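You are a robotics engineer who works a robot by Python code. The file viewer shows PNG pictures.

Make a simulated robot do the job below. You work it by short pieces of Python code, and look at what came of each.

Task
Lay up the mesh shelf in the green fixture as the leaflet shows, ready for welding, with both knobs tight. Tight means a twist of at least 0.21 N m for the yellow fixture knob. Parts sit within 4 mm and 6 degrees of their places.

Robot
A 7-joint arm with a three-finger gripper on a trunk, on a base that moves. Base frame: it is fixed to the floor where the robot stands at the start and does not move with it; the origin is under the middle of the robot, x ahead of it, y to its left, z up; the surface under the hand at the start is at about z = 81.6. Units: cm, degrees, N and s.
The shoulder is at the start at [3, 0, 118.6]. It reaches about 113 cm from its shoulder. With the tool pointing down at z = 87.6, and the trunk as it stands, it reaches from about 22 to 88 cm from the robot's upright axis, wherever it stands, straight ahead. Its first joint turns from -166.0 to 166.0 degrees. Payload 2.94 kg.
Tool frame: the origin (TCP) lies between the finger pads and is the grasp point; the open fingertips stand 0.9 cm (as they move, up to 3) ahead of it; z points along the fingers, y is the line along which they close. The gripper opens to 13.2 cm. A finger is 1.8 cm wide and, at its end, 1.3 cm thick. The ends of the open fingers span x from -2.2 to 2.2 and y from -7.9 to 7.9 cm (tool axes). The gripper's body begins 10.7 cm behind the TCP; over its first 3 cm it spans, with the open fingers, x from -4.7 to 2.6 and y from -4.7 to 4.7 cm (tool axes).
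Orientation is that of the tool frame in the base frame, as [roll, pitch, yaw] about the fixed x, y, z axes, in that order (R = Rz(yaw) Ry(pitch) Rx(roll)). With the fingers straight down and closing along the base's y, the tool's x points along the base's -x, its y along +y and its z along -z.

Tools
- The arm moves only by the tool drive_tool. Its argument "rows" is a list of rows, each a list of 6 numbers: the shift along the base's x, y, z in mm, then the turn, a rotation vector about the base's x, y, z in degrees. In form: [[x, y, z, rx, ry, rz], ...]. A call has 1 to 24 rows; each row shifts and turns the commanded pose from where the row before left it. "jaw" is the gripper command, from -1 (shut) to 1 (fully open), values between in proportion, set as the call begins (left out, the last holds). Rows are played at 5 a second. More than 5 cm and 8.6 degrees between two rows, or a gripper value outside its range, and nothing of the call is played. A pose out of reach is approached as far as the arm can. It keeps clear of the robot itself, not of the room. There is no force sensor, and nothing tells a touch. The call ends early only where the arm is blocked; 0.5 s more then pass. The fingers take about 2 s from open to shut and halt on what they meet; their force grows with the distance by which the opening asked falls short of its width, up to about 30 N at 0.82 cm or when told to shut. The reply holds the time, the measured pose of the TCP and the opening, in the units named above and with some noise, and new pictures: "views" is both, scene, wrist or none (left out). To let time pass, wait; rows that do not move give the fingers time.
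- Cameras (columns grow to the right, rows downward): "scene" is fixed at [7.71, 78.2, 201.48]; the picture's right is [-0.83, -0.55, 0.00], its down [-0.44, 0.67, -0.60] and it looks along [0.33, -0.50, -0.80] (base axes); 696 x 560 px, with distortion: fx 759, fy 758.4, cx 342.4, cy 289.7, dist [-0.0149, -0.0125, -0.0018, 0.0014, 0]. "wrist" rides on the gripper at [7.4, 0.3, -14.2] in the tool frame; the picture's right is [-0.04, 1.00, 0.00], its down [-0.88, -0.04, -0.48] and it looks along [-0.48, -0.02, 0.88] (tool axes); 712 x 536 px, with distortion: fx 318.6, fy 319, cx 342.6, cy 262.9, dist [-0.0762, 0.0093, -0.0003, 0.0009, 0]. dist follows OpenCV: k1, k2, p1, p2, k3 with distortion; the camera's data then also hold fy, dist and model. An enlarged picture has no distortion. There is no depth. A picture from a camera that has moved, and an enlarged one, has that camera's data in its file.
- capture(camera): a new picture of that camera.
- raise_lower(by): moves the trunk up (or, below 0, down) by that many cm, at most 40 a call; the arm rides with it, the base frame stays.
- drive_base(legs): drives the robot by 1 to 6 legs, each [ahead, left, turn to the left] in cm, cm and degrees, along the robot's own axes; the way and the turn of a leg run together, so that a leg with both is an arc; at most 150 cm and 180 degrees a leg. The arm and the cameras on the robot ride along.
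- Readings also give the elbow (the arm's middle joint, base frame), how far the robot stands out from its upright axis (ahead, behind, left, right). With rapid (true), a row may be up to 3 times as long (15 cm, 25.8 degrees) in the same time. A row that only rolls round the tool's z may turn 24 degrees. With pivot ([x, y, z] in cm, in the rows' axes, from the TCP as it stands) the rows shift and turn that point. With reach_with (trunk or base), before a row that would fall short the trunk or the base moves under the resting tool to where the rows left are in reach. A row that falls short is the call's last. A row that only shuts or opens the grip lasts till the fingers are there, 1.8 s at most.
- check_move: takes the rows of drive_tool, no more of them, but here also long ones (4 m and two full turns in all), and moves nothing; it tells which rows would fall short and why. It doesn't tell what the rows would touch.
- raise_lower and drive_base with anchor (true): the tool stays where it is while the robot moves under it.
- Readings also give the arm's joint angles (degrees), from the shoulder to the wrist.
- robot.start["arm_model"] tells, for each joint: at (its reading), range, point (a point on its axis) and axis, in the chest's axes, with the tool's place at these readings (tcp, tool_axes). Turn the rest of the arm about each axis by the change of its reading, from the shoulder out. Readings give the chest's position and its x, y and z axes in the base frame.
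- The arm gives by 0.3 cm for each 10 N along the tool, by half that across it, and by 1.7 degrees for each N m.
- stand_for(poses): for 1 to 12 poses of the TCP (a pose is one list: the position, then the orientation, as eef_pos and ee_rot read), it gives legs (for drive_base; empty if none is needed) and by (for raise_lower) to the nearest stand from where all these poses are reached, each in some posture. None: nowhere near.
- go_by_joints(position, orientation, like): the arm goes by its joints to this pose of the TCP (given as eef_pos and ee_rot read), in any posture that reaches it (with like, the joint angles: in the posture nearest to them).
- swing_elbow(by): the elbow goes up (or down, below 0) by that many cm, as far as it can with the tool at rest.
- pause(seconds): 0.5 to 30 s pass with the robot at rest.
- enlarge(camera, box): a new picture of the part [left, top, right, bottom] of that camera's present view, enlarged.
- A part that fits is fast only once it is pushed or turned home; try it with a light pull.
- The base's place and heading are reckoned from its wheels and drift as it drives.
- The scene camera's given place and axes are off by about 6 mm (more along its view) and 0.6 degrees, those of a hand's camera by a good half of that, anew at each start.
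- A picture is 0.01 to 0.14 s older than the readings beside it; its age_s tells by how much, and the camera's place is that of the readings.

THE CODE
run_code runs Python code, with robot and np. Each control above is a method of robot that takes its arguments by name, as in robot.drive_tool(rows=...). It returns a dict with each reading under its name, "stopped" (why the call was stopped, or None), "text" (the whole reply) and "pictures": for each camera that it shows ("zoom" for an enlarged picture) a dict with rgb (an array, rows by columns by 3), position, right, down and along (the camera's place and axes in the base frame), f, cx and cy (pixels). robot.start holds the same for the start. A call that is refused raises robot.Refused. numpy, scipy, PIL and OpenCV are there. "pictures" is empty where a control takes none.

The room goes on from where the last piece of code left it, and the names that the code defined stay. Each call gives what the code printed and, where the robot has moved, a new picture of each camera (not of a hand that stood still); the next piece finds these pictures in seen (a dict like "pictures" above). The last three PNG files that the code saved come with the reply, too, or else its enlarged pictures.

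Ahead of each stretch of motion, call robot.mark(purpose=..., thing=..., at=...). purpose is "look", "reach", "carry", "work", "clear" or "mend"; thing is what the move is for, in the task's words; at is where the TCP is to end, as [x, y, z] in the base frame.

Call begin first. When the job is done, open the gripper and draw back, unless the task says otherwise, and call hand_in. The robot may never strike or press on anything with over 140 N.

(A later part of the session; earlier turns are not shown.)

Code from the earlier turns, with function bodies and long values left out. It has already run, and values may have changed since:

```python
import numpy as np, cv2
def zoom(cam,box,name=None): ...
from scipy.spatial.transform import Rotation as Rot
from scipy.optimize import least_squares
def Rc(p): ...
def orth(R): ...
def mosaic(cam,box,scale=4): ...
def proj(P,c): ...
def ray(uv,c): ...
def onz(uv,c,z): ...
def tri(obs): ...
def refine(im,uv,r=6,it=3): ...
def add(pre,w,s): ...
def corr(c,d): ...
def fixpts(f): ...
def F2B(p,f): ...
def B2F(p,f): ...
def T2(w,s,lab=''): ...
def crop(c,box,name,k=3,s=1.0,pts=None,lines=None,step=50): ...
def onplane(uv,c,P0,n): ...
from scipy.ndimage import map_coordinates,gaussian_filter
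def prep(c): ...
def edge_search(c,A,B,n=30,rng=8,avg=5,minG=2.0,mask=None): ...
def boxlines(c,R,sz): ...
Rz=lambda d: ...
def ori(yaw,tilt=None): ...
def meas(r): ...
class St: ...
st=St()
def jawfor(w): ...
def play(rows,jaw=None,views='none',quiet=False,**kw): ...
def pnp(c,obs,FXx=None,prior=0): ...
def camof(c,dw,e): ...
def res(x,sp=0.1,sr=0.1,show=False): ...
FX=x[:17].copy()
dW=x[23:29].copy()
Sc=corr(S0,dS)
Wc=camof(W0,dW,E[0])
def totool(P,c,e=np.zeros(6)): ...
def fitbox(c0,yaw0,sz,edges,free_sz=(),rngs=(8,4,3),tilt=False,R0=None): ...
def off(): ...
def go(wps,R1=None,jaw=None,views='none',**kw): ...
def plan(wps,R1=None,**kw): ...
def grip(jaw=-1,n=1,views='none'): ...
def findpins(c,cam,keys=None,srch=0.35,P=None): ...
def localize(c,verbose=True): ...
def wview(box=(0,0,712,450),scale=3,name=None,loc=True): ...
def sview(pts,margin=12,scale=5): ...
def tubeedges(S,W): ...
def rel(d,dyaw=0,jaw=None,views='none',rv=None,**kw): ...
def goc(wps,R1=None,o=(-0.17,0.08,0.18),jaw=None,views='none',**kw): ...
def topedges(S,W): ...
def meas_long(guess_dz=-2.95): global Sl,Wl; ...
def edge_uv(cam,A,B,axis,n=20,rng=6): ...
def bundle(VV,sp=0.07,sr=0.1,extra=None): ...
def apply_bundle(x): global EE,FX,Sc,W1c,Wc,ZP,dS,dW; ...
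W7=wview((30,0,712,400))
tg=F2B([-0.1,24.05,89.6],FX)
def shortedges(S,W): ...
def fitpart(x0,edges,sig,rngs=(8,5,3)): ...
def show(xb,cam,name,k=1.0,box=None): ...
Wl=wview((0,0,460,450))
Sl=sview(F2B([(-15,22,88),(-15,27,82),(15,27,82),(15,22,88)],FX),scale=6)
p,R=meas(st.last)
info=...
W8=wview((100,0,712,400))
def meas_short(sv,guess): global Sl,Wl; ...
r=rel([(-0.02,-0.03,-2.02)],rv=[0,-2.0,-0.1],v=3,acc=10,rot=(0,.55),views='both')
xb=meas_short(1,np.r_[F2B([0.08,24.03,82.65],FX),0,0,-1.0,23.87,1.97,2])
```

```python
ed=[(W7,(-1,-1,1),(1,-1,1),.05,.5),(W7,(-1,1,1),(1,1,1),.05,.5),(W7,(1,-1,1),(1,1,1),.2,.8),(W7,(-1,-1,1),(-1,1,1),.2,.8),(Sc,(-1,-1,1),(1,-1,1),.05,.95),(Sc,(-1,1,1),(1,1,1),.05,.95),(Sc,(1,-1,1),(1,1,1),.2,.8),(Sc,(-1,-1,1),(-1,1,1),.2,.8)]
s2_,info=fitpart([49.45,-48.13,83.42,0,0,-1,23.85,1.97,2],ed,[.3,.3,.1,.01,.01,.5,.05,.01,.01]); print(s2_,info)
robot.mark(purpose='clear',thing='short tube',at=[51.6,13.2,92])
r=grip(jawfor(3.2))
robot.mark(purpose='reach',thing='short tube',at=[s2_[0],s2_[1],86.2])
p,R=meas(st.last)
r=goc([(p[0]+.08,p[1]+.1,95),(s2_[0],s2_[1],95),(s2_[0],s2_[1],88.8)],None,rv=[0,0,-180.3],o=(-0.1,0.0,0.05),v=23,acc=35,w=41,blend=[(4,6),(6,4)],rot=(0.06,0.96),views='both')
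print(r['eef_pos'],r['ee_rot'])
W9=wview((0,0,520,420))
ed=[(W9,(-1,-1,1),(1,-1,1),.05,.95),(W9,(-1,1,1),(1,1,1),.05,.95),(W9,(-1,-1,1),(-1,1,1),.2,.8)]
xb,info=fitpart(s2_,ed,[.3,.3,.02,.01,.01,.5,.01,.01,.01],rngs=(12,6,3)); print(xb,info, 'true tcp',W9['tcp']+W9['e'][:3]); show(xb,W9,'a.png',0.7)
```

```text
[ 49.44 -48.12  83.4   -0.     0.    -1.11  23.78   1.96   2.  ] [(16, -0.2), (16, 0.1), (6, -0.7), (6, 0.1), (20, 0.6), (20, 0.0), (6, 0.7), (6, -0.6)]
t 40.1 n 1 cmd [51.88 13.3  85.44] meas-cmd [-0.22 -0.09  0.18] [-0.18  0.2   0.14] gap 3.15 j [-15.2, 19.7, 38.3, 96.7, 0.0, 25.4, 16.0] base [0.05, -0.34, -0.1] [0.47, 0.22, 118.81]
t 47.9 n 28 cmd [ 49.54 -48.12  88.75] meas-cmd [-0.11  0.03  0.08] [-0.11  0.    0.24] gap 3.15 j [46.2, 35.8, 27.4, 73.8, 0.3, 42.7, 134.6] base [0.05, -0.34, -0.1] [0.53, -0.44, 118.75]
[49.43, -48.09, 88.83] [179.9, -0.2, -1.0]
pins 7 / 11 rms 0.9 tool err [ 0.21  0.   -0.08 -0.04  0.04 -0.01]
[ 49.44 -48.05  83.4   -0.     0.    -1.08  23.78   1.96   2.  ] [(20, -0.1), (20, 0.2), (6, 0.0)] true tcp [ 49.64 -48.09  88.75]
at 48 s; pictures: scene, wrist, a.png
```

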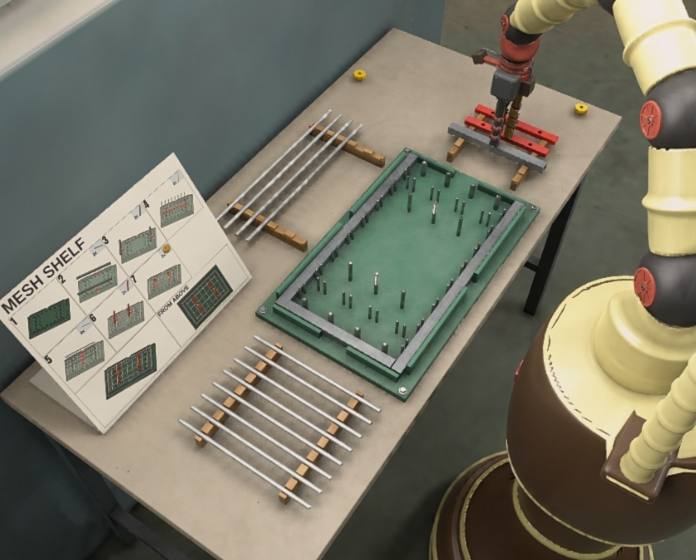

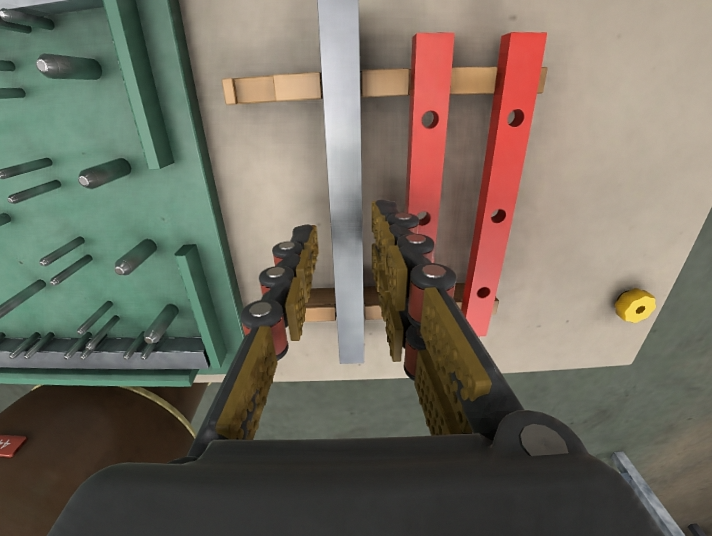

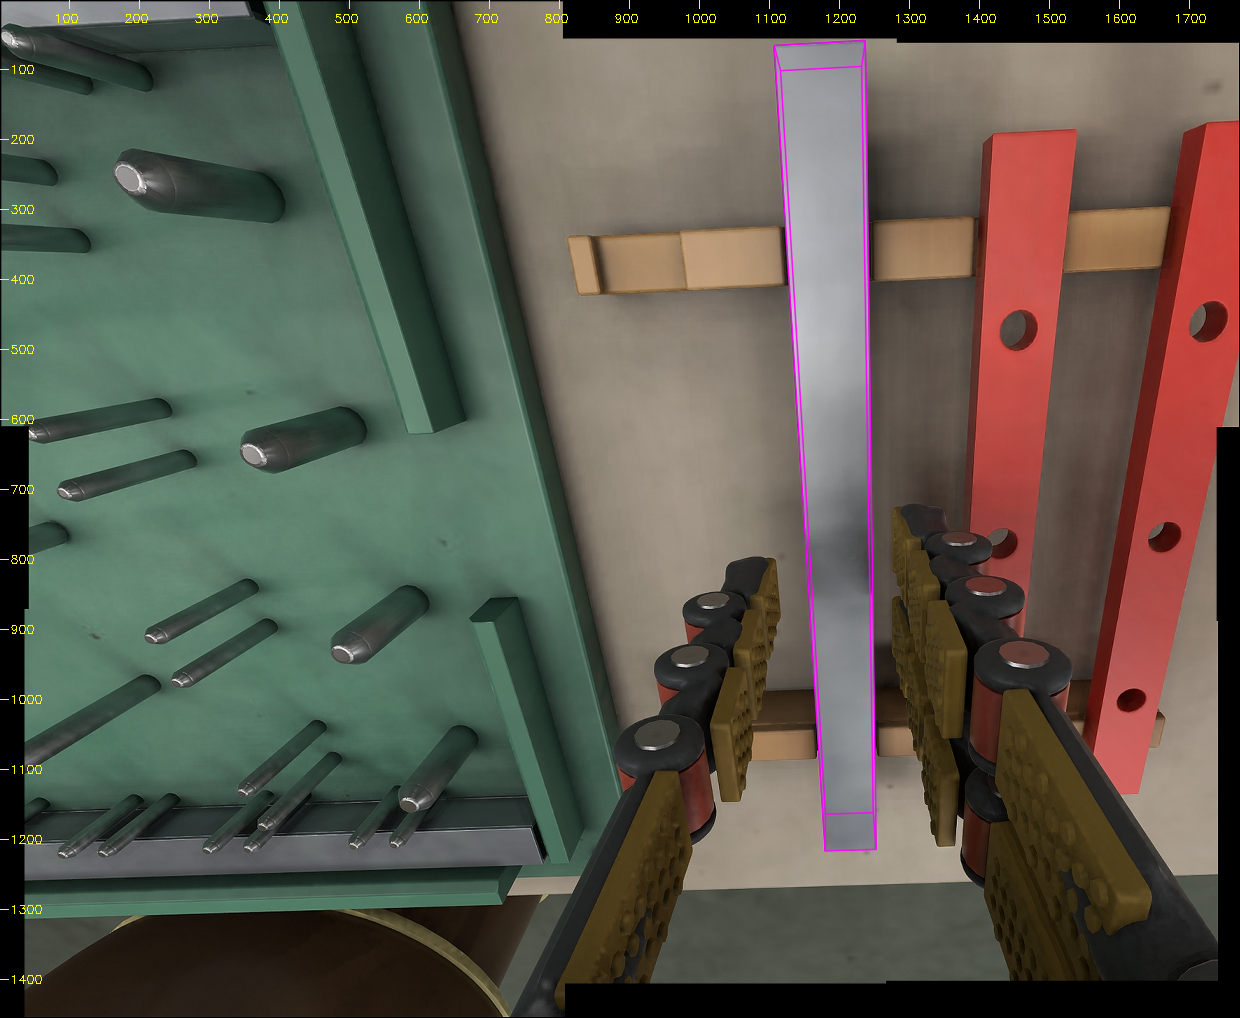

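```python
K9=camof(dict(zoom('wrist',[580,260,700,350]),tcp=W9['tcp'],Rt=W9['Rt']),dW,W9['e'])
W9b=camof(dict(mosaic('wrist',[380,0,600,380],4),tcp=W9['tcp'],Rt=W9['Rt']),dW,W9['e'])
r=rel([(-0.1,0.03,-2.55)],v=7,acc=20)
r=grip(-1); print(r['eef_pos'],r['ee_rot'])
tg=F2B([-0.1,-24.05,89.5],FX); print(tg)
robot.mark(purpose='carry',thing='short tube',at=[tg[0],tg[1],85.5])
p,R=meas(st.last)
r=goc([(p[0],p[1],91.5),(tg[0],tg[1],91.5),tg],ori(FX[2]+180,[0,2.0,0]),o=(0.0,-0.05,0.1),v=16,acc=30,blend=[(3,4),(4,1.8)],rot=(.25,.9),views='both')
print(r['eef_pos'],r['ee_rot'])
def shortedges2(S,W):
    return [(S,(-1,-1,1),(1,-1,1),.02,.25),(S,(-1,-1,1),(1,-1,1),.72,.98),(S,(-1,1,1),(1,1,1),.02,.3),(S,(-1,1,1),(1,1,1),.7,.98),(S,(1,-1,1),(1,1,1),.2,.8),(S,(-1,-1,1),(-1,1,1),.2,.8),
            (W,(1,1,1),(-1,1,1),.1,.45),(W,(1,-1,1),(-1,-1,1),.1,.38),(W,(1,1,1),(-1,1,1),.75,.98),(W,(1,-1,1),(-1,-1,1),.85,.98),(W,(-1,-1,1),(-1,1,1),.2,.8)]
p,R=meas(st.last)
xb=meas_short(-1,np.r_[p+[-.1,0,-2.9],0,2,-1.04,23.83,1.97,2])
for cam,nm,u,v0,v1 in[(Wl,'near in',-12.05,-21,-10),(Wl,'far in',12.05,-22.5,-15),(Sl,'near in',-12.05,-24.8,-22),(Sl,'far in',12.05,-24.,-21.5)]:
    q=edge_uv(cam,(u,v0,ZP+2),(u,v1,ZP+2),0,rng=6); print(nm,v0,v1,np.percentile(q[:,0],[25,50,75]) if len(q) else None)
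```

```text
t 48.9 n 4 cmd [ 49.44 -48.09  86.2 ] meas-cmd [-0.03 -0.02  0.21] [-0.01  0.1   0.24] gap 3.15 j [46.2, 37.8, 28.0, 72.9, 0.3, 40.9, 134.6] base [0.05, -0.34, -0.1] [0.54, -0.46, 118.74]
t 49.9 n 1 cmd [ 49.44 -48.09  86.2 ] meas-cmd [-0.08 -0.04  0.2 ] [-0.01  0.1   0.24] gap 2.0 j [46.3, 37.8, 28.0, 72.9, 0.3, 41.0, 134.5] base [0.05, -0.34, -0.1] [0.54, -0.45, 118.75]
[49.36, -48.13, 86.4] [-180.0, -0.1, -1.0]
[ 50.6  -34.71  89.5 ]
t 52.2 n 9 cmd [ 50.6  -34.66  89.4 ] meas-cmd [-0.15 -0.19  0.16] [-0.06  0.1  -0.05] gap 2.0 j [35.8, 26.0, 32.0, 85.2, -1.9, 38.2, 146.9] base [0.05, -0.34, -0.1] [0.52, -0.21, 118.91]
[50.45, -34.85, 89.56] [179.9, 2.1, -1.1]
pins 16 / 17 rms 0.94 tool err [ 0.12 -0.07 -0.05  0.19  0.1   0.04]
[ 50.46 -34.74  86.55  -0.09   2.1   -1.19  23.83   1.96   2.  ] [(8, 1.1), (9, 0.3), (10, 0.4), (10, -0.4), (6, 0.0), (6, -0.9), (12, -0.3), (10, 0.3), (8, 0.2), (6, 0.4), (6, 1.4)]
fix [ -0.24 -24.08  86.55] yaw -0.15100598140186694
near in -21 -10 [-12.1  -11.98 -11.97]
far in -22.5 -15 [12.06 12.06 12.06]
near in -24.8 -22 [-12.04 -12.04 -12.04]
far in -24.0 -21.5 [12.06 12.06 12.06]
at 52 s; pictures: scene, wrist, a.png
```

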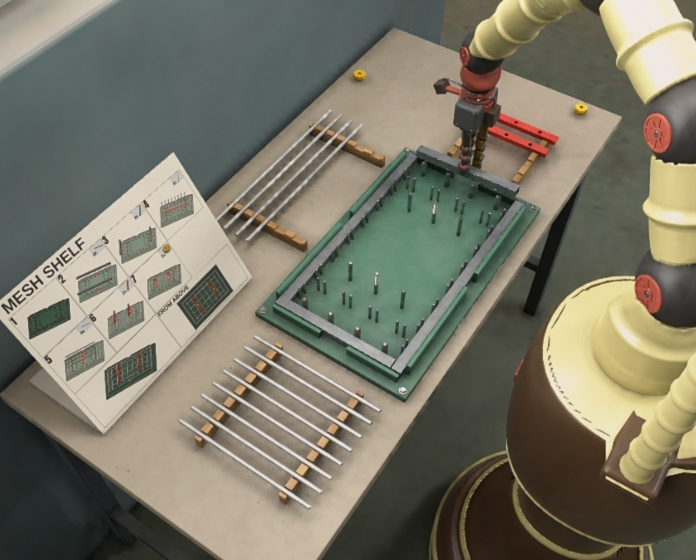

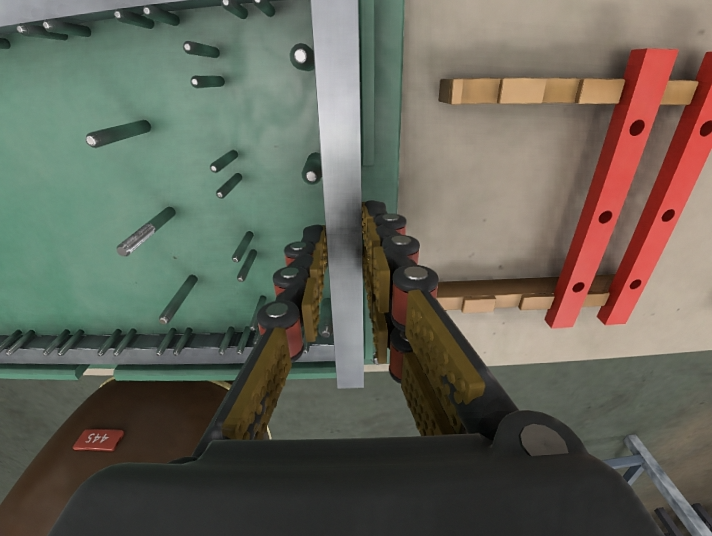

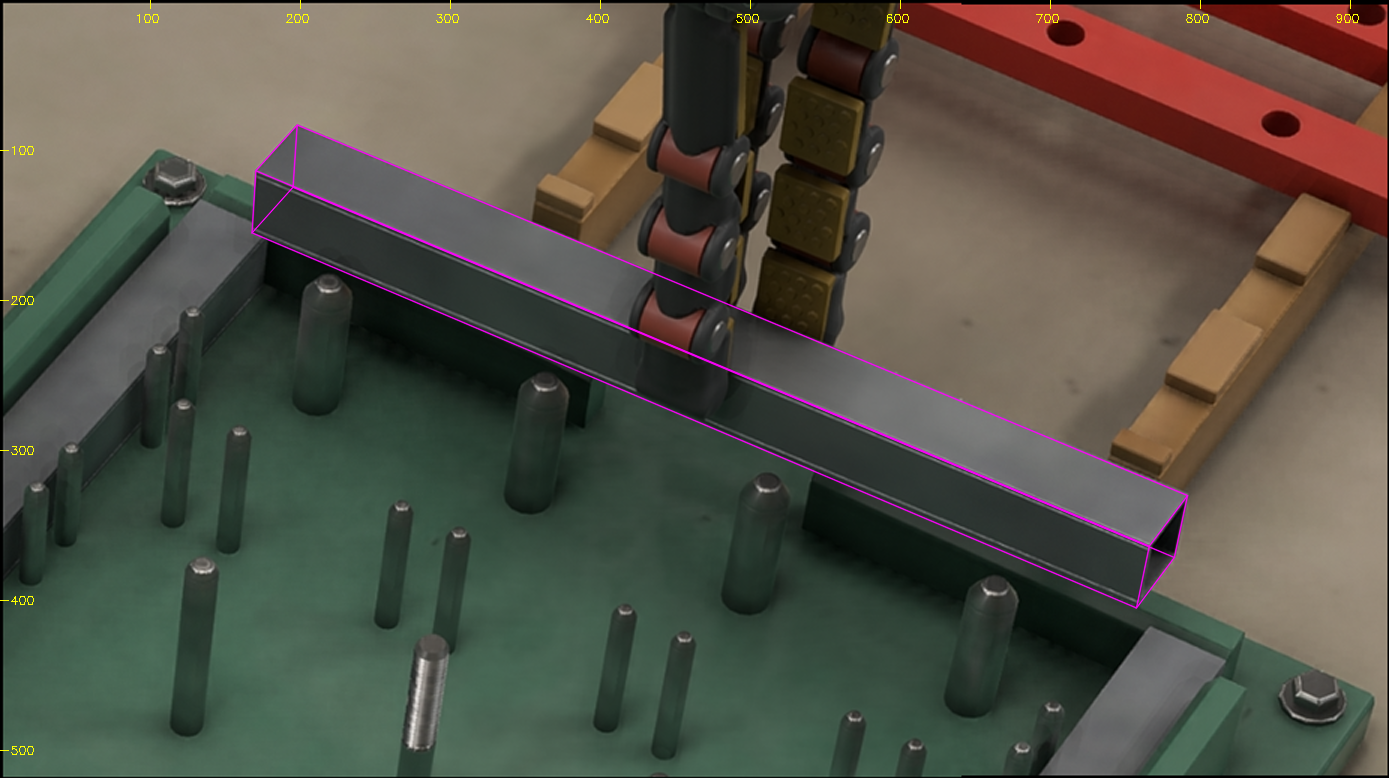

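```python
r=rel([(0.1,0.07,-0.6),(0.24,0.07,-1.9)],rv=[0,0,0.12],v=3,acc=10,rot=(0,.3),blend=0.3,views='both')
xb=meas_short(-1,np.r_[F2B([-0.02,-24.0,84.7],FX),0,2.1,-1.04,23.83,1.97,2])
```

```text
t 53.5 n 5 cmd [ 50.84 -34.59  87.5 ] meas-cmd [-0.06 -0.03  0.2 ] [-0.17 -0.1  -0.07] gap 2.0 j [35.5, 27.7, 32.6, 84.3, -2.0, 36.7, 147.1] base [0.05, -0.34, -0.1] [0.52, -0.24, 118.9]
pins 15 / 16 rms 1.13 tool err [ 0.18  0.08 -0.08  0.24  0.12 -0.04]
[ 50.73 -34.58  84.77  -0.12   2.14  -1.05  23.84   1.95   2.  ] [(8, 0.9), (9, 0.3), (10, 0.1), (10, -0.3), (6, 0.1), (6, -0.6), (12, -0.5), (10, 0.7), (8, 0.6), (6, 0.0), (6, 3.2)]
fix [  0.02 -23.91  84.77] yaw -0.005713827994272558
at 54 s; pictures: scene, wrist, a.png
```

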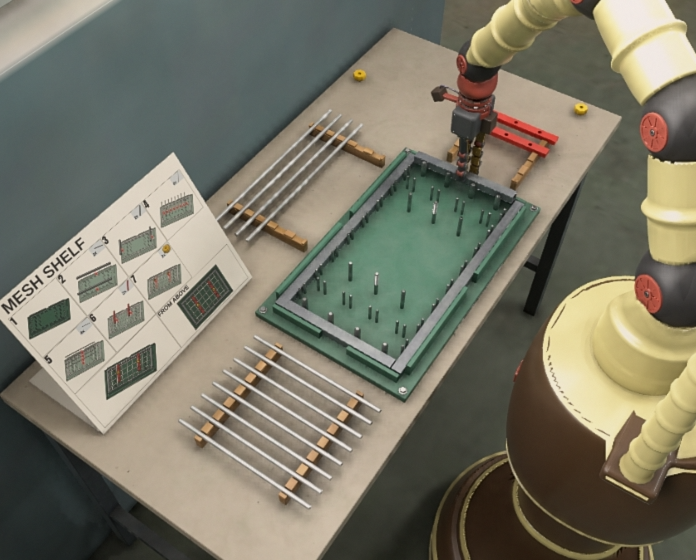

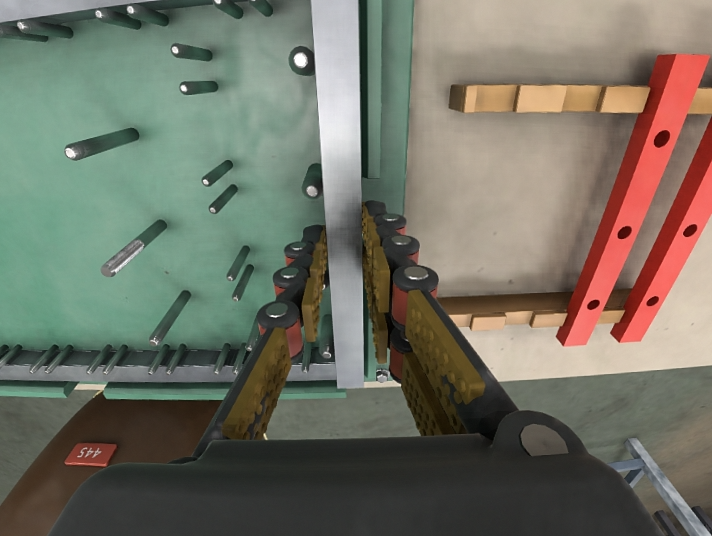

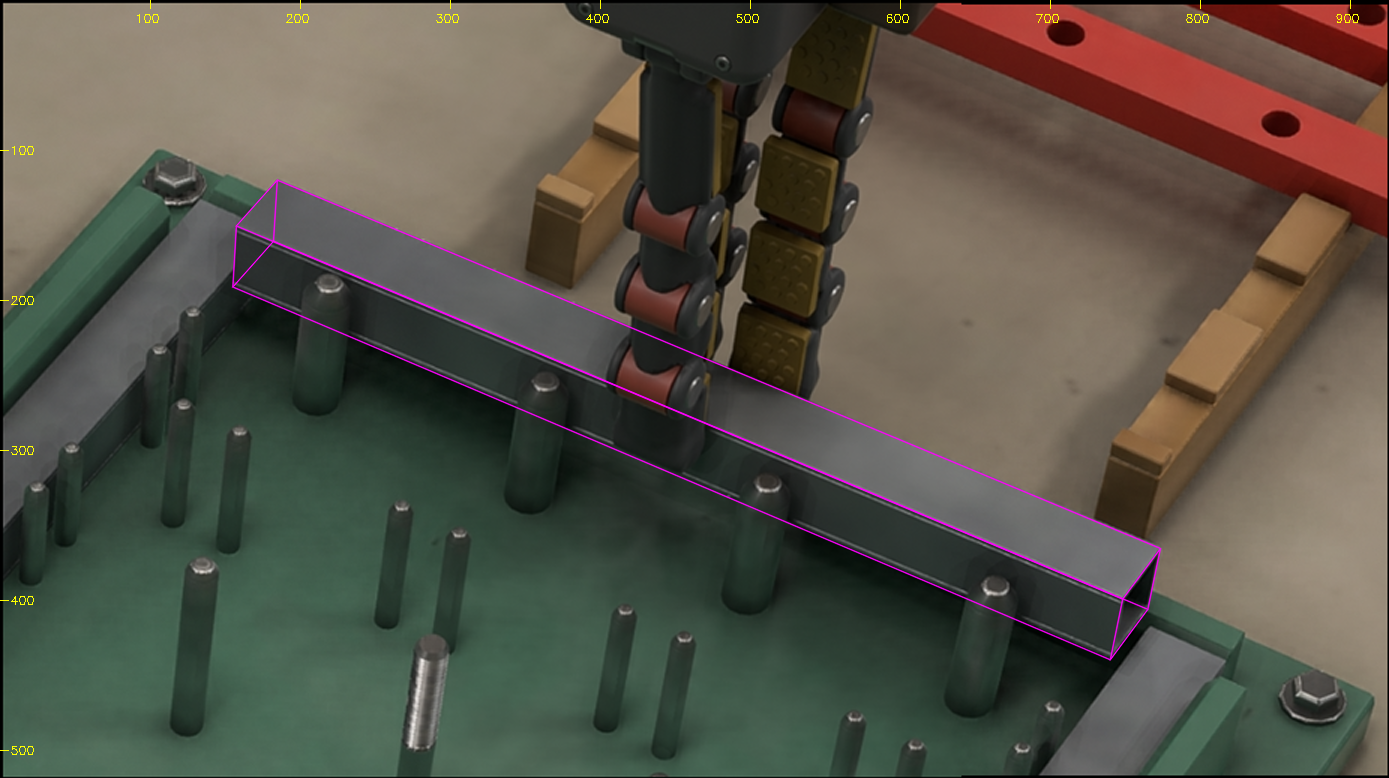

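```python
r=rel([(-0.07,-0.06,-2.15)],rv=[0,-2.1,0],v=3,acc=10,rot=(0,.55),views='both')
xb=meas_short(-1,np.r_[F2B([0.06,-24.0,82.65],FX),0,0,-1.04,23.83,1.97,2])
```

```text
t 55.0 n 6 cmd [ 50.77 -34.65  85.35] meas-cmd [-0.12 -0.03  0.17] [0.01 0.2  0.02] gap 2.0 j [36.2, 28.5, 34.0, 84.6, 0.0, 32.7, 144.7] base [0.05, -0.34, -0.1] [0.52, -0.21, 118.9]
pins 10 / 13 rms 0.85 tool err [ 0.08  0.07 -0.07  0.38  0.18 -0.14]
[ 50.69 -34.56  82.63  -0.09   0.28  -1.19  23.83   1.96   2.  ] [(8, 1.0), (9, 0.3), (9, 0.3), (9, -0.3), (6, 0.0), (6, -0.6), (12, -0.5), (10, 0.5), (8, 0.4), (6, 0.2), (6, 1.8)]
fix [ -0.02 -23.9   82.63] yaw -0.14724654193468734
at 55 s; pictures: scene, wrist, a.png
```

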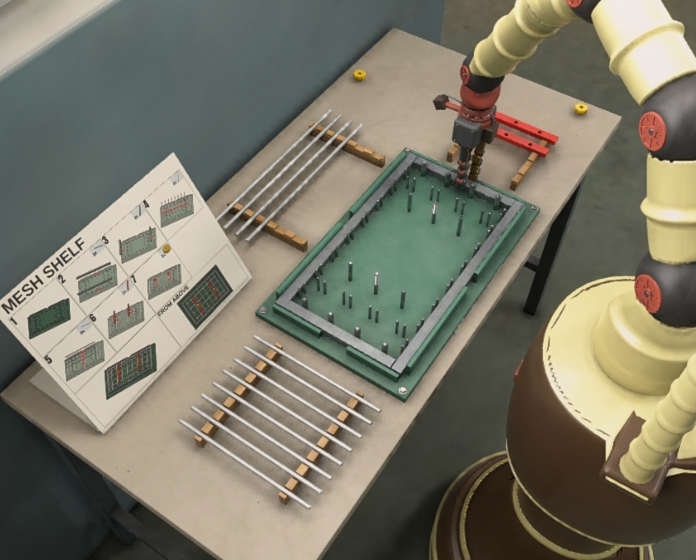

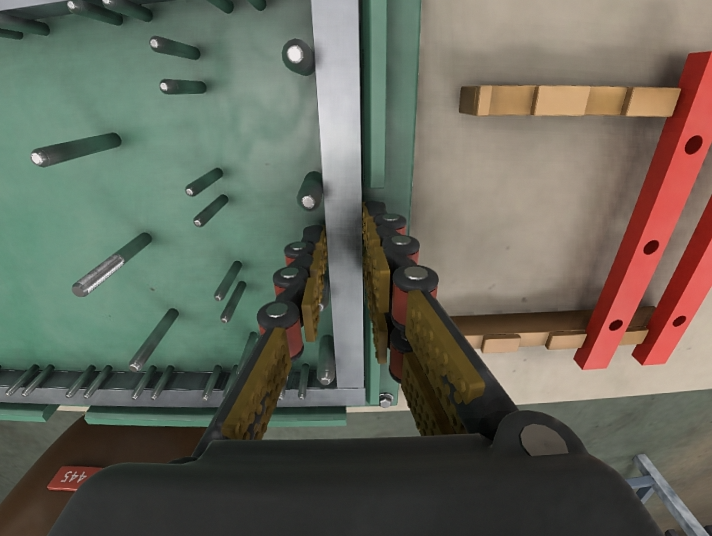

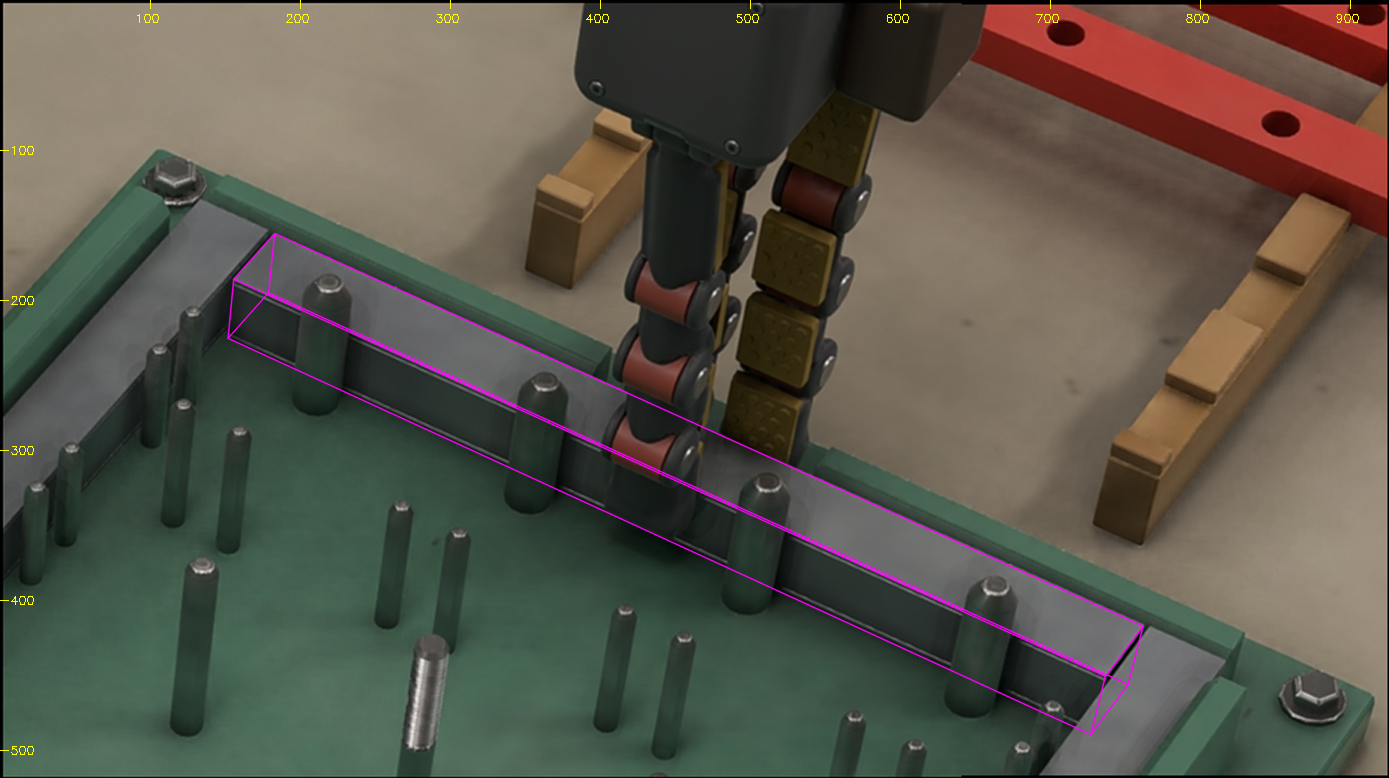

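```python
robot.mark(purpose='clear',thing='short tube',at=[50.7,-34.7,85.5])
r=grip(jawfor(3.0))
def rodaxis(x):
    a,b=np.radians(x[3]),np.radians(x[4]); return np.array([np.cos(a)*np.cos(b),np.sin(a)*np.cos(b),np.sin(b)])
def rodsil(x,cam,ts):
    ax=rodaxis(x); C=x[:3]+np.outer((np.array(ts)-.5)*x[5],ax); v=C-cam['position']; vp=v-np.outer(v@ax,ax); dist=np.linalg.norm(vp,axis=1)[:,None]; vp=vp/dist
    n=np.cross(ax,vp); s=x[6]/dist; cs=np.sqrt(1-s*s)
    return proj(C+x[6]*(n*cs-vp*s),cam),proj(C+x[6]*(-n*cs-vp*s),cam)
def rodend(x,cam,sg,ch=0.07):
    ax=rodaxis(x)*sg; E=x[:3]+ax*x[5]/2; v=E-cam['position']; vp=v-(v@ax)*ax; vp/=np.linalg.norm(vp)
    d=proj(E+ax*.5,cam)[0]-proj(E,cam)[0]; d/=np.linalg.norm(d)
    c=proj([E+s*vp*(x[6]-ch) for s in(-1,1)]+[E-ax*ch+s*vp*x[6] for s in(-1,1)],cam)
    return c[np.argmax(c@d)],d
def prof(cam,p,nn,d,rng,avg):
    sm=prep(cam); H,W=sm.shape[:2]; m=rng+avg+3
    if not(m<p[0]<W-m and m<p[1]<H-m): return None,None
    s=np.arange(-rng-.5,rng+.51,0.5); g=p[None,None]+s[:,None,None]*nn+np.arange(-avg,avg+1)[None,:,None]*d
    pr=np.stack([map_coordinates(sm[...,k],[g[...,1],g[...,0]],order=1).mean(1) for k in range(3)],1)
    if pr.sum(1).min()<3: return None,None
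    df=pr[2:]-pr[:-2]; lum=df.mean(1); chroma=np.linalg.norm(df-lum[:,None],axis=1)
    return s[1:-1],np.abs(lum)+5*chroma
def peak(s,G):
    i=int(np.argmax(G[1:-1]))+1; den=G[i-1]-2*G[i]+G[i+1]
    return s[i]+0.5*np.clip(0.5*(G[i-1]-G[i+1])/den if den<0 else 0,-1,1)
def fitrod(x0,obs,sig,rngs=(0.35,0.15,0.1)):
    """x: centre, yaw, pitch, L, r ; obs: (cam, [(t0,t1)..], ends)"""
    x=np.array(x0,float); xi=x.copy(); sig=np.array(sig,float)
    for rg in rngs:
        M=[];EN=[]
        for cam,spans,ends in obs:
            ts=np.concatenate([np.linspace(a,b,max(3,int((b-a)*x[5]*0.9))) for a,b in spans]); A,B=rodsil(x,cam,ts); A2,_=rodsil(x,cam,ts+0.005)
            T=[];U=[];NN=[]
            for t,a,b,a2 in zip(ts,A,B,A2):
                d=(a2-a)/np.linalg.norm(a2-a); nn=np.array([-d[1],d[0]]); w=abs((a-b)@nn); R_=max(2,int(rg*w/(2*x[6])))
                s,G1=prof(cam,a,nn,d,R_,4); s2,G2=prof(cam,b,nn,d,R_,4)
                if s is None or s2 is None: continue
                o=peak(s,gaussian_filter(np.sqrt(gaussian_filter(G1,1.5)*gaussian_filter(G2,1.5)),1))
                T.append(t);U.append((a+b)/2+o*nn);NN.append(nn)
            M.append((np.array(T),np.array(U).reshape(-1,2),np.array(NN).reshape(-1,2)))
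            for sg in ends:
                e,d=rodend(x,cam,sg); a,b=rodsil(x,cam,[.5+sg*.49]); w=np.linalg.norm(a-b)
                s,G=prof(cam,e,d,np.array([-d[1],d[0]]),max(2,int(rg*w/(2*x[6]))),max(1,int(w*.12)))
                if s is not None: EN.append((cam,sg,e+peak(s,G)*d,d))
        def f(x,sep=False):
            r=[]
            for (cam,_,_),(T,U,NN) in zip(obs,M):
                if len(T)==0: r.append(np.zeros(0)); continue
                A,B=rodsil(x,cam,T); r.append((((A+B)/2-U)*NN).sum(1))
            e=np.array([(rodend(x,cam,sg)[0]-u)@d for cam,sg,u,d in EN])
            return (r,e) if sep else (np.concatenate(r),e)
        rob=lambda r:np.sign(r)*np.sqrt(np.log1p(r*r))
        def g(x):
            r,e=f(x); return np.r_[rob(r),2*rob(e/1.5),(x-xi)/sig]
        x=least_squares(g,x).x
    r,e=f(x,True)
    return x,[(len(q),round(float(np.median(np.abs(q))),1) if len(q) else None) for q in r],np.round(e,1).tolist()
def showrods(xs,cam,name,k=1.0,box=None):
    c=dict(cam); im=cam['rgb'].copy()
    for x in xs:
        A,B=rodsil(x,cam,np.linspace(0,1,40))
        for p in np.r_[A,B,[rodend(x,cam,1)[0]],[rodend(x,cam,-1)[0]]]:
            if np.abs(p).max()<1e4: cv2.circle(im,tuple((p*16).astype(int).tolist()),20,(255,0,255),-1,cv2.LINE_AA,4)
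    c['rgb']=im; crop(c,box or [0,0,5000,5000],name,k,step=100)
CR=[]
for i,(v) in enumerate([33.05,35.9,39.05,42.0,45.05,48.05,50.95,54.05]):
    c0=F2B([-1.0,v-0.05,82.8],FX)
    ob=[(Sc,[(.02,.12),(.3,.72),(.88,.98)],(-1,1)),(Wc,[(.02,.12),(.3,.72),(.88,.98)],(-1,1)),(W8,[(.25,.72)],(1,))]
    xr,info,e=fitrod(np.r_[c0,-0.8,0,27.8,0.4],ob,[.3,.3,.3,.5,.02,.2,.001]); CR.append(xr); print(i,xr,info,e)
showrods(CR,W8,'a.png',1.0,[1100,0,2400,1500]); showrods(CR,Sc,'b.png',1.3,[80,1230,960,2000])
```

```text
t 55.8 n 1 cmd [ 50.77 -34.65  85.35] meas-cmd [-0.08 -0.04  0.18] [ 0.11  0.2  -0.08] gap 2.94 j [36.2, 28.6, 33.9, 84.4, 0.1, 32.9, 144.7] base [0.05, -0.34, -0.1] [0.51, -0.2, 118.91]
0 [50.73 22.38 82.74 -1.07 -0.   27.77  0.4 ] [(16, 0.2), (16, 0.1), (11, 0.2)] [-1.1, 0.4, 0.4, -0.9, 0.3]
1 [50.78 25.25 82.74 -1.06 -0.   27.76  0.4 ] [(16, 0.1), (16, 0.1), (11, 0.1)] [-1.3, -0.1, 0.4, 0.6, -0.4]
2 [50.79 28.37 82.73 -1.08 -0.01 27.84  0.4 ] [(16, 0.3), (16, 0.1), (11, 0.2)] [0.7, 0.0, -0.3, 0.5, -0.5]
3 [50.86 31.37 82.72 -1.07 -0.01 27.87  0.4 ] [(16, 0.2), (16, 0.2), (11, 0.3)] [0.7, 0.7, -0.3, -0.7, 0.1]
4 [50.9  34.37 82.71 -1.08 -0.01 27.85  0.4 ] [(16, 0.2), (16, 0.2), (11, 0.4)] [0.8, 0.2, -0.3, 0.4, -0.6]
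5 [51.13 37.37 82.7  -1.06 -0.01 27.59  0.4 ] [(16, 0.1), (15, 0.3), (10, 0.4)] [0.1, 0.7, -0.1, -0.2]
6 [51.18 40.24 82.69 -1.04 -0.   27.59  0.4 ] [(16, 0.1), (13, 0.3), (5, 0.6)] [0.1, 1.0, -0.2, -0.2]
7 [51.24 43.37 82.69 -1.02 -0.   27.6   0.4 ] [(16, 0.1), (9, 0.1), (1, 1.3)] [0.1, 1.2, -0.2, -0.2]
at 56 s; pictures: scene, wrist, a.png, b.png
```

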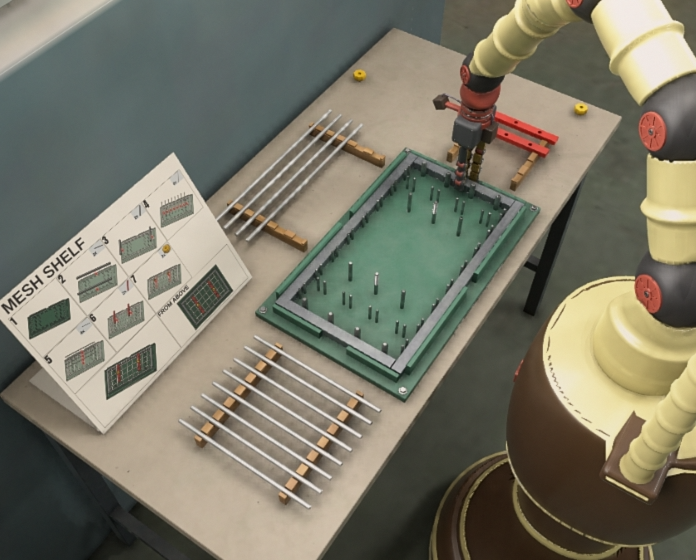

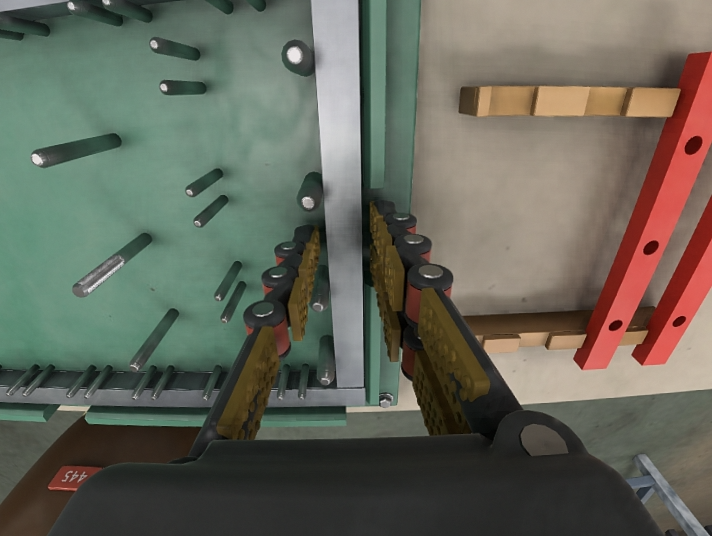

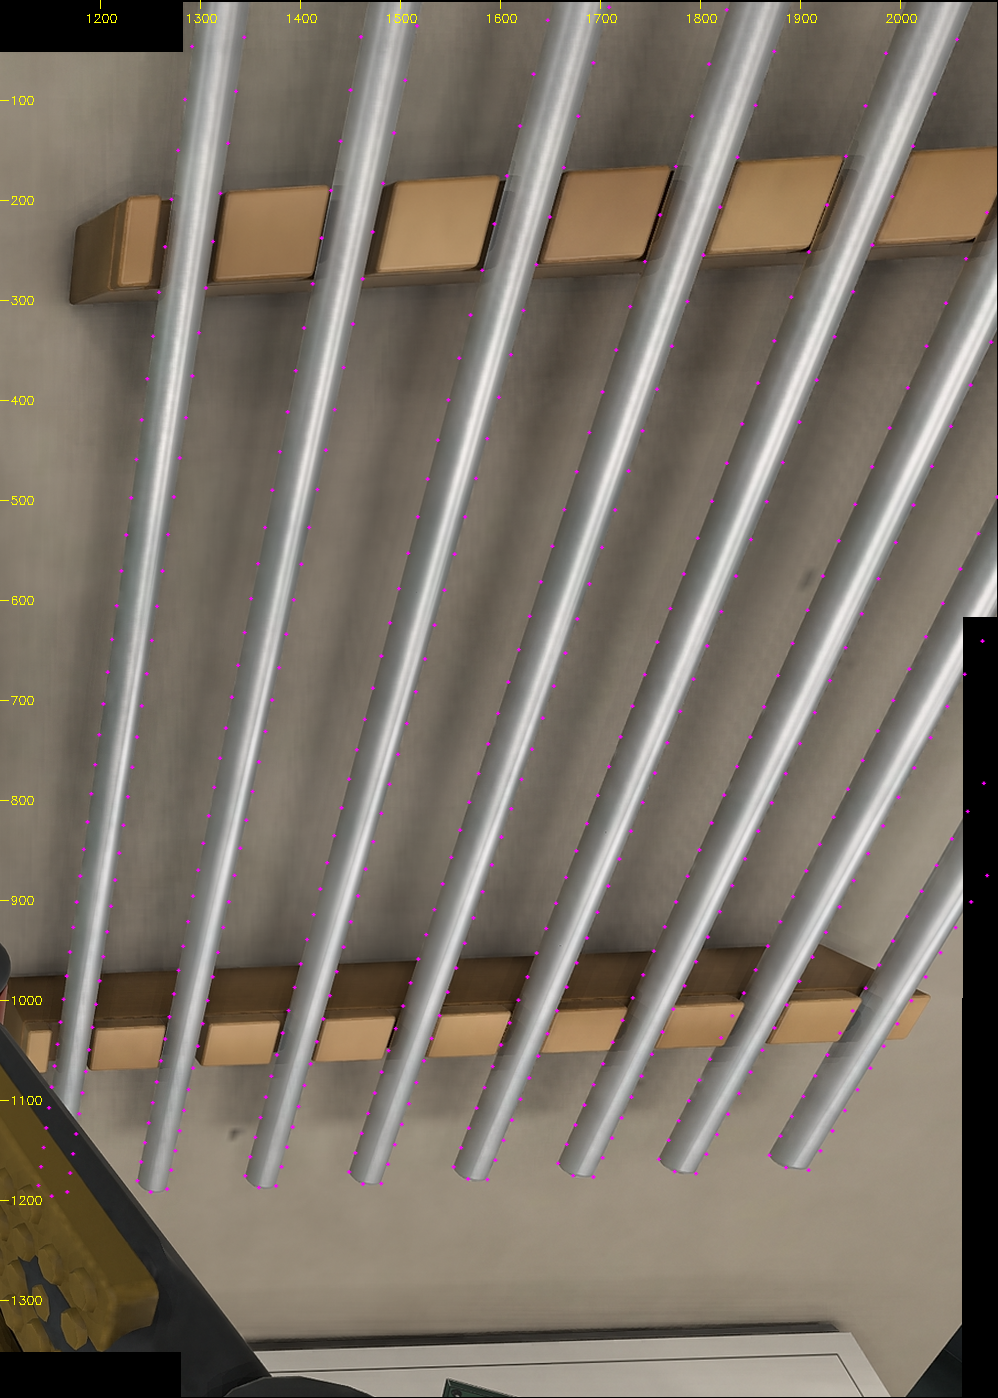

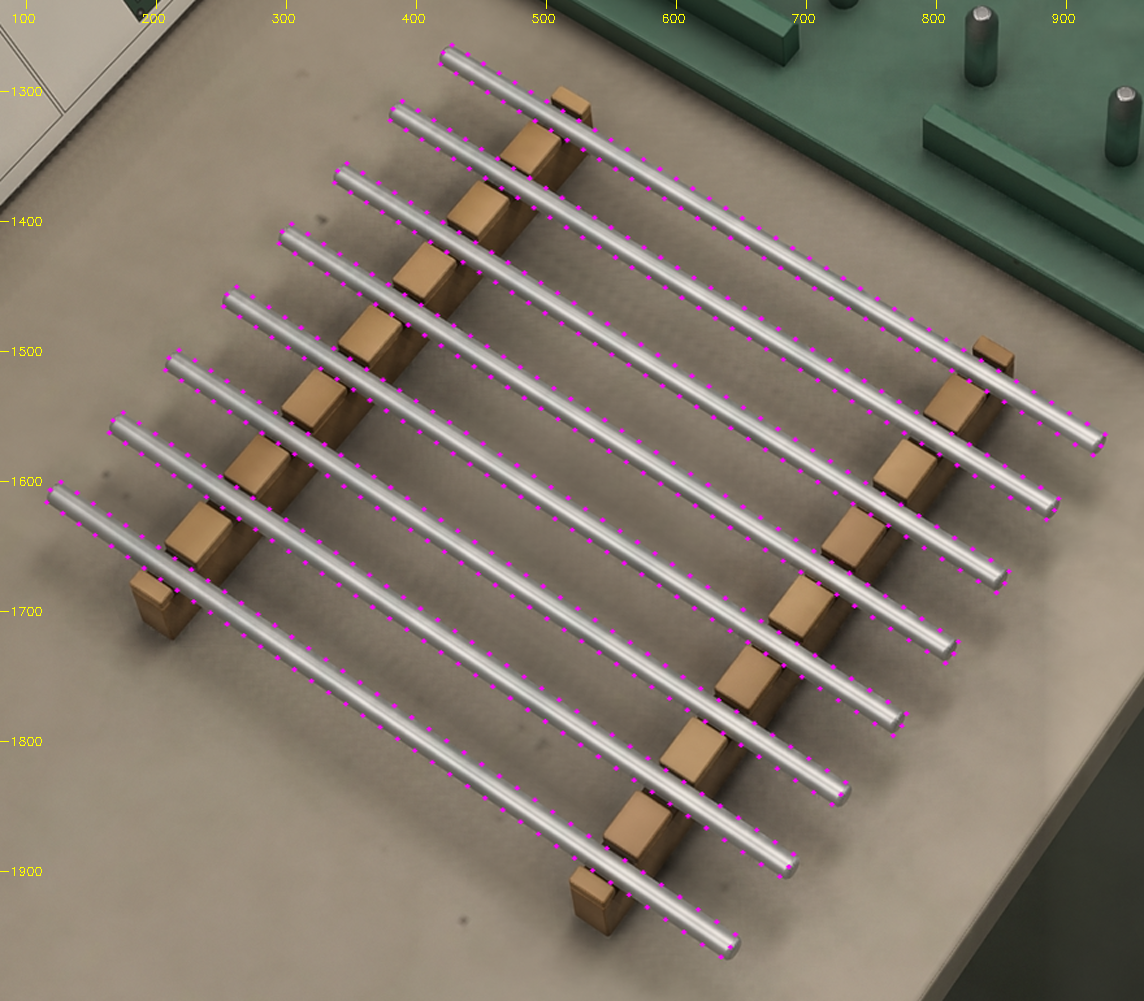

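```python
for i,xr in enumerate(CR):
    xr[0]=50.69+0.0585*i; xr[5]=27.85; xr[3]=-1.06; xr[4]=0; xr[2]=82.75
r=rel([(0,0,5.5)],v=14,acc=35)
g=CR[0][:3]+[0,0,2.15]
robot.mark(purpose='reach',thing='cross rod',at=g.tolist())
o=np.array([-0.25,-0.15,0.25])
rv=(ori(-1.0)*st.R.inv()).as_rotvec(degrees=True); rv=rv if rv[2]>0 else rv*(1-360/np.linalg.norm(rv)); print(rv)
rows=plan([st.p+[0,3,4.2],(g[0]-o[0],g[1]-o[1],95),g+[0,0,2.0]-o],None,rv=rv,v=24,acc=60,w=42.8,blend=[(4,8),(10,6)],rot=(0,0.95)); print(len(rows),np.abs(rows).max(0))
if len(rows)>24:
    T=np.r_[np.zeros((1,6)),np.cumsum(rows,0)]; t=np.linspace(0,len(rows),25)
    rows=np.diff(np.stack([np.interp(t,np.arange(len(T)),T[:,k]) for k in range(6)],1),axis=0)
    prof_=np.r_[3,6,[8.4]*20,6,3.]; prof_=prof_/prof_.sum(); rows[:,3:]=prof_[:,None]*rv
print(len(rows),np.linalg.norm(rows[:,:3],axis=1).max(),np.linalg.norm(rows[:,3:],axis=1).max()); print(st.p+np.cumsum(rows[:,:3],0)/10)
```

```text
t 56.9 n 4 cmd [ 50.77 -34.65  90.85] meas-cmd [-0.34  0.02  0.19] [ 0.    0.1  -0.08] gap 2.94 j [36.2, 23.8, 32.1, 86.6, 0.0, 37.3, 144.8] base [0.05, -0.34, -0.1] [0.49, -0.25, 118.77]
[ -0.16   0.01 179.92]
24 [ 0.11 35.38 34.65  0.01  0.    8.48]
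24 41.690253729591845 8.475276658362167
[[ 50.77 -33.97  91.81]
 [ 50.77 -31.36  93.81]
 [ 50.78 -27.82  94.77]
 [ 50.79 -24.66  95.03]
 [ 50.8  -21.79  95.04]
 [ 50.81 -19.11  95.04]
 [ 50.82 -16.57  95.04]
 [ 50.83 -14.13  95.03]
 [ 50.83 -11.75  95.03]
 [ 50.84  -9.42  95.03]
 [ 50.85  -7.12  95.03]
 [ 50.85  -4.82  95.03]
 [ 50.86  -2.52  95.02]
 [ 50.87  -0.2   95.02]
 [ 50.88   2.16  95.02]
 [ 50.88   4.58  95.02]
 [ 50.89   7.08  95.01]
 [ 50.9    9.71  95.01]
 [ 50.91  12.51  95.01]
 [ 50.92  15.56  94.84]
 [ 50.93  18.93  94.04]
 [ 50.94  22.07  91.29]
 [ 50.94  22.53  87.83]
 [ 50.94  22.53  86.65]]
at 57 s; pictures: scene, wrist
```

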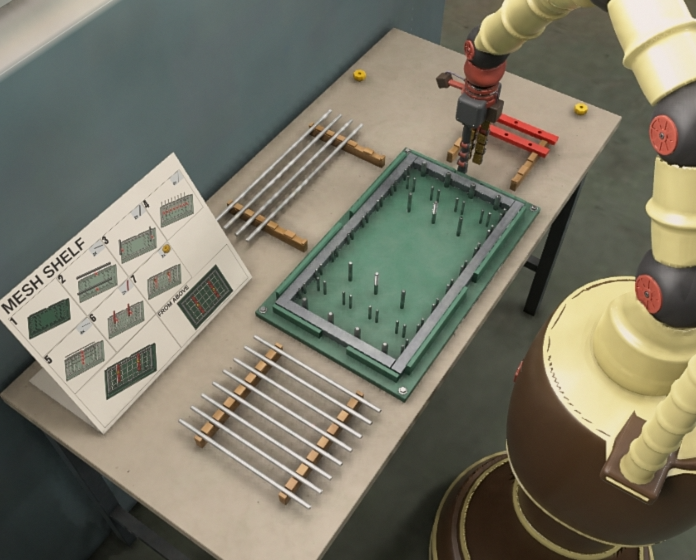

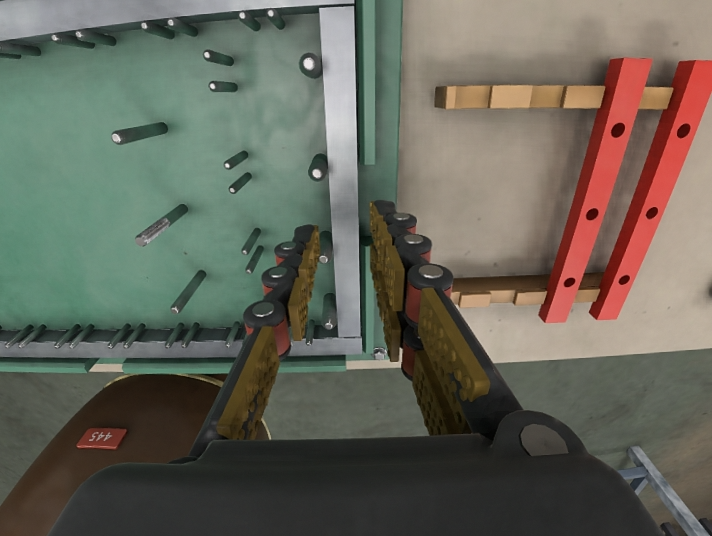

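```python
rows[-2,2]+=4; rows[-1,2]+=2
r=play(rows,jaw=jawfor(1.6),views='both'); print(r['eef_pos'],r['ee_rot'])
def rodview(box=(200,0,480,450),scale=3):
    return wview(box,scale)
Wr=wview((0,0,712,450))
for i in range(5):
    xr,info,e=fitrod(CR[i],[(Wr,[(.15,.5),(.8,.98)] if i==0 else [(.15,.5)],(1,) if i!=1 and i!=2 else ())],[.3,.3,.01,.3,.001,.001,.001]); print(i,xr-CR[i],info,e)
print('true tcp',Wr['tcp']+Wr['e'][:3]); showrods(CR,Wr,'a.png',0.6)
```

```text
t 63.1 n 24 cmd [50.94 22.53 87.25] meas-cmd [-0.3  -0.09  0.43] [-0.2  0.3  0.2] gap 1.55 j [-25.1, 20.2, 36.0, 94.7, 0.1, 29.0, 25.9] base [0.05, -0.34, -0.1] [0.56, 0.29, 118.93]
[50.64, 22.44, 87.68] [-179.8, -0.3, 179.2]
pins 14 / 15 rms 0.76 tool err [ 0.14  0.19 -0.23 -0.93 -0.04  0.  ]
0 [-0.25 -0.   -0.    0.   -0.   -0.   -0.  ] [(12, 0.0)] [0.1]
1 [-0.   -0.05 -0.    0.03  0.    0.   -0.  ] [(8, 0.1)] []
2 [-0.   -0.12 -0.    0.02  0.    0.   -0.  ] [(8, 0.0)] []
3 [ 0.1  -0.2   0.    0.02  0.    0.    0.  ] [(8, 0.0)] [-0.0]
4 [-0.8  -0.28 -0.    0.05 -0.   -0.   -0.  ] [(8, 0.1)] [0.2]
true tcp [50.78 22.63 87.45]
at 63 s; pictures: scene, wrist, a.png
```

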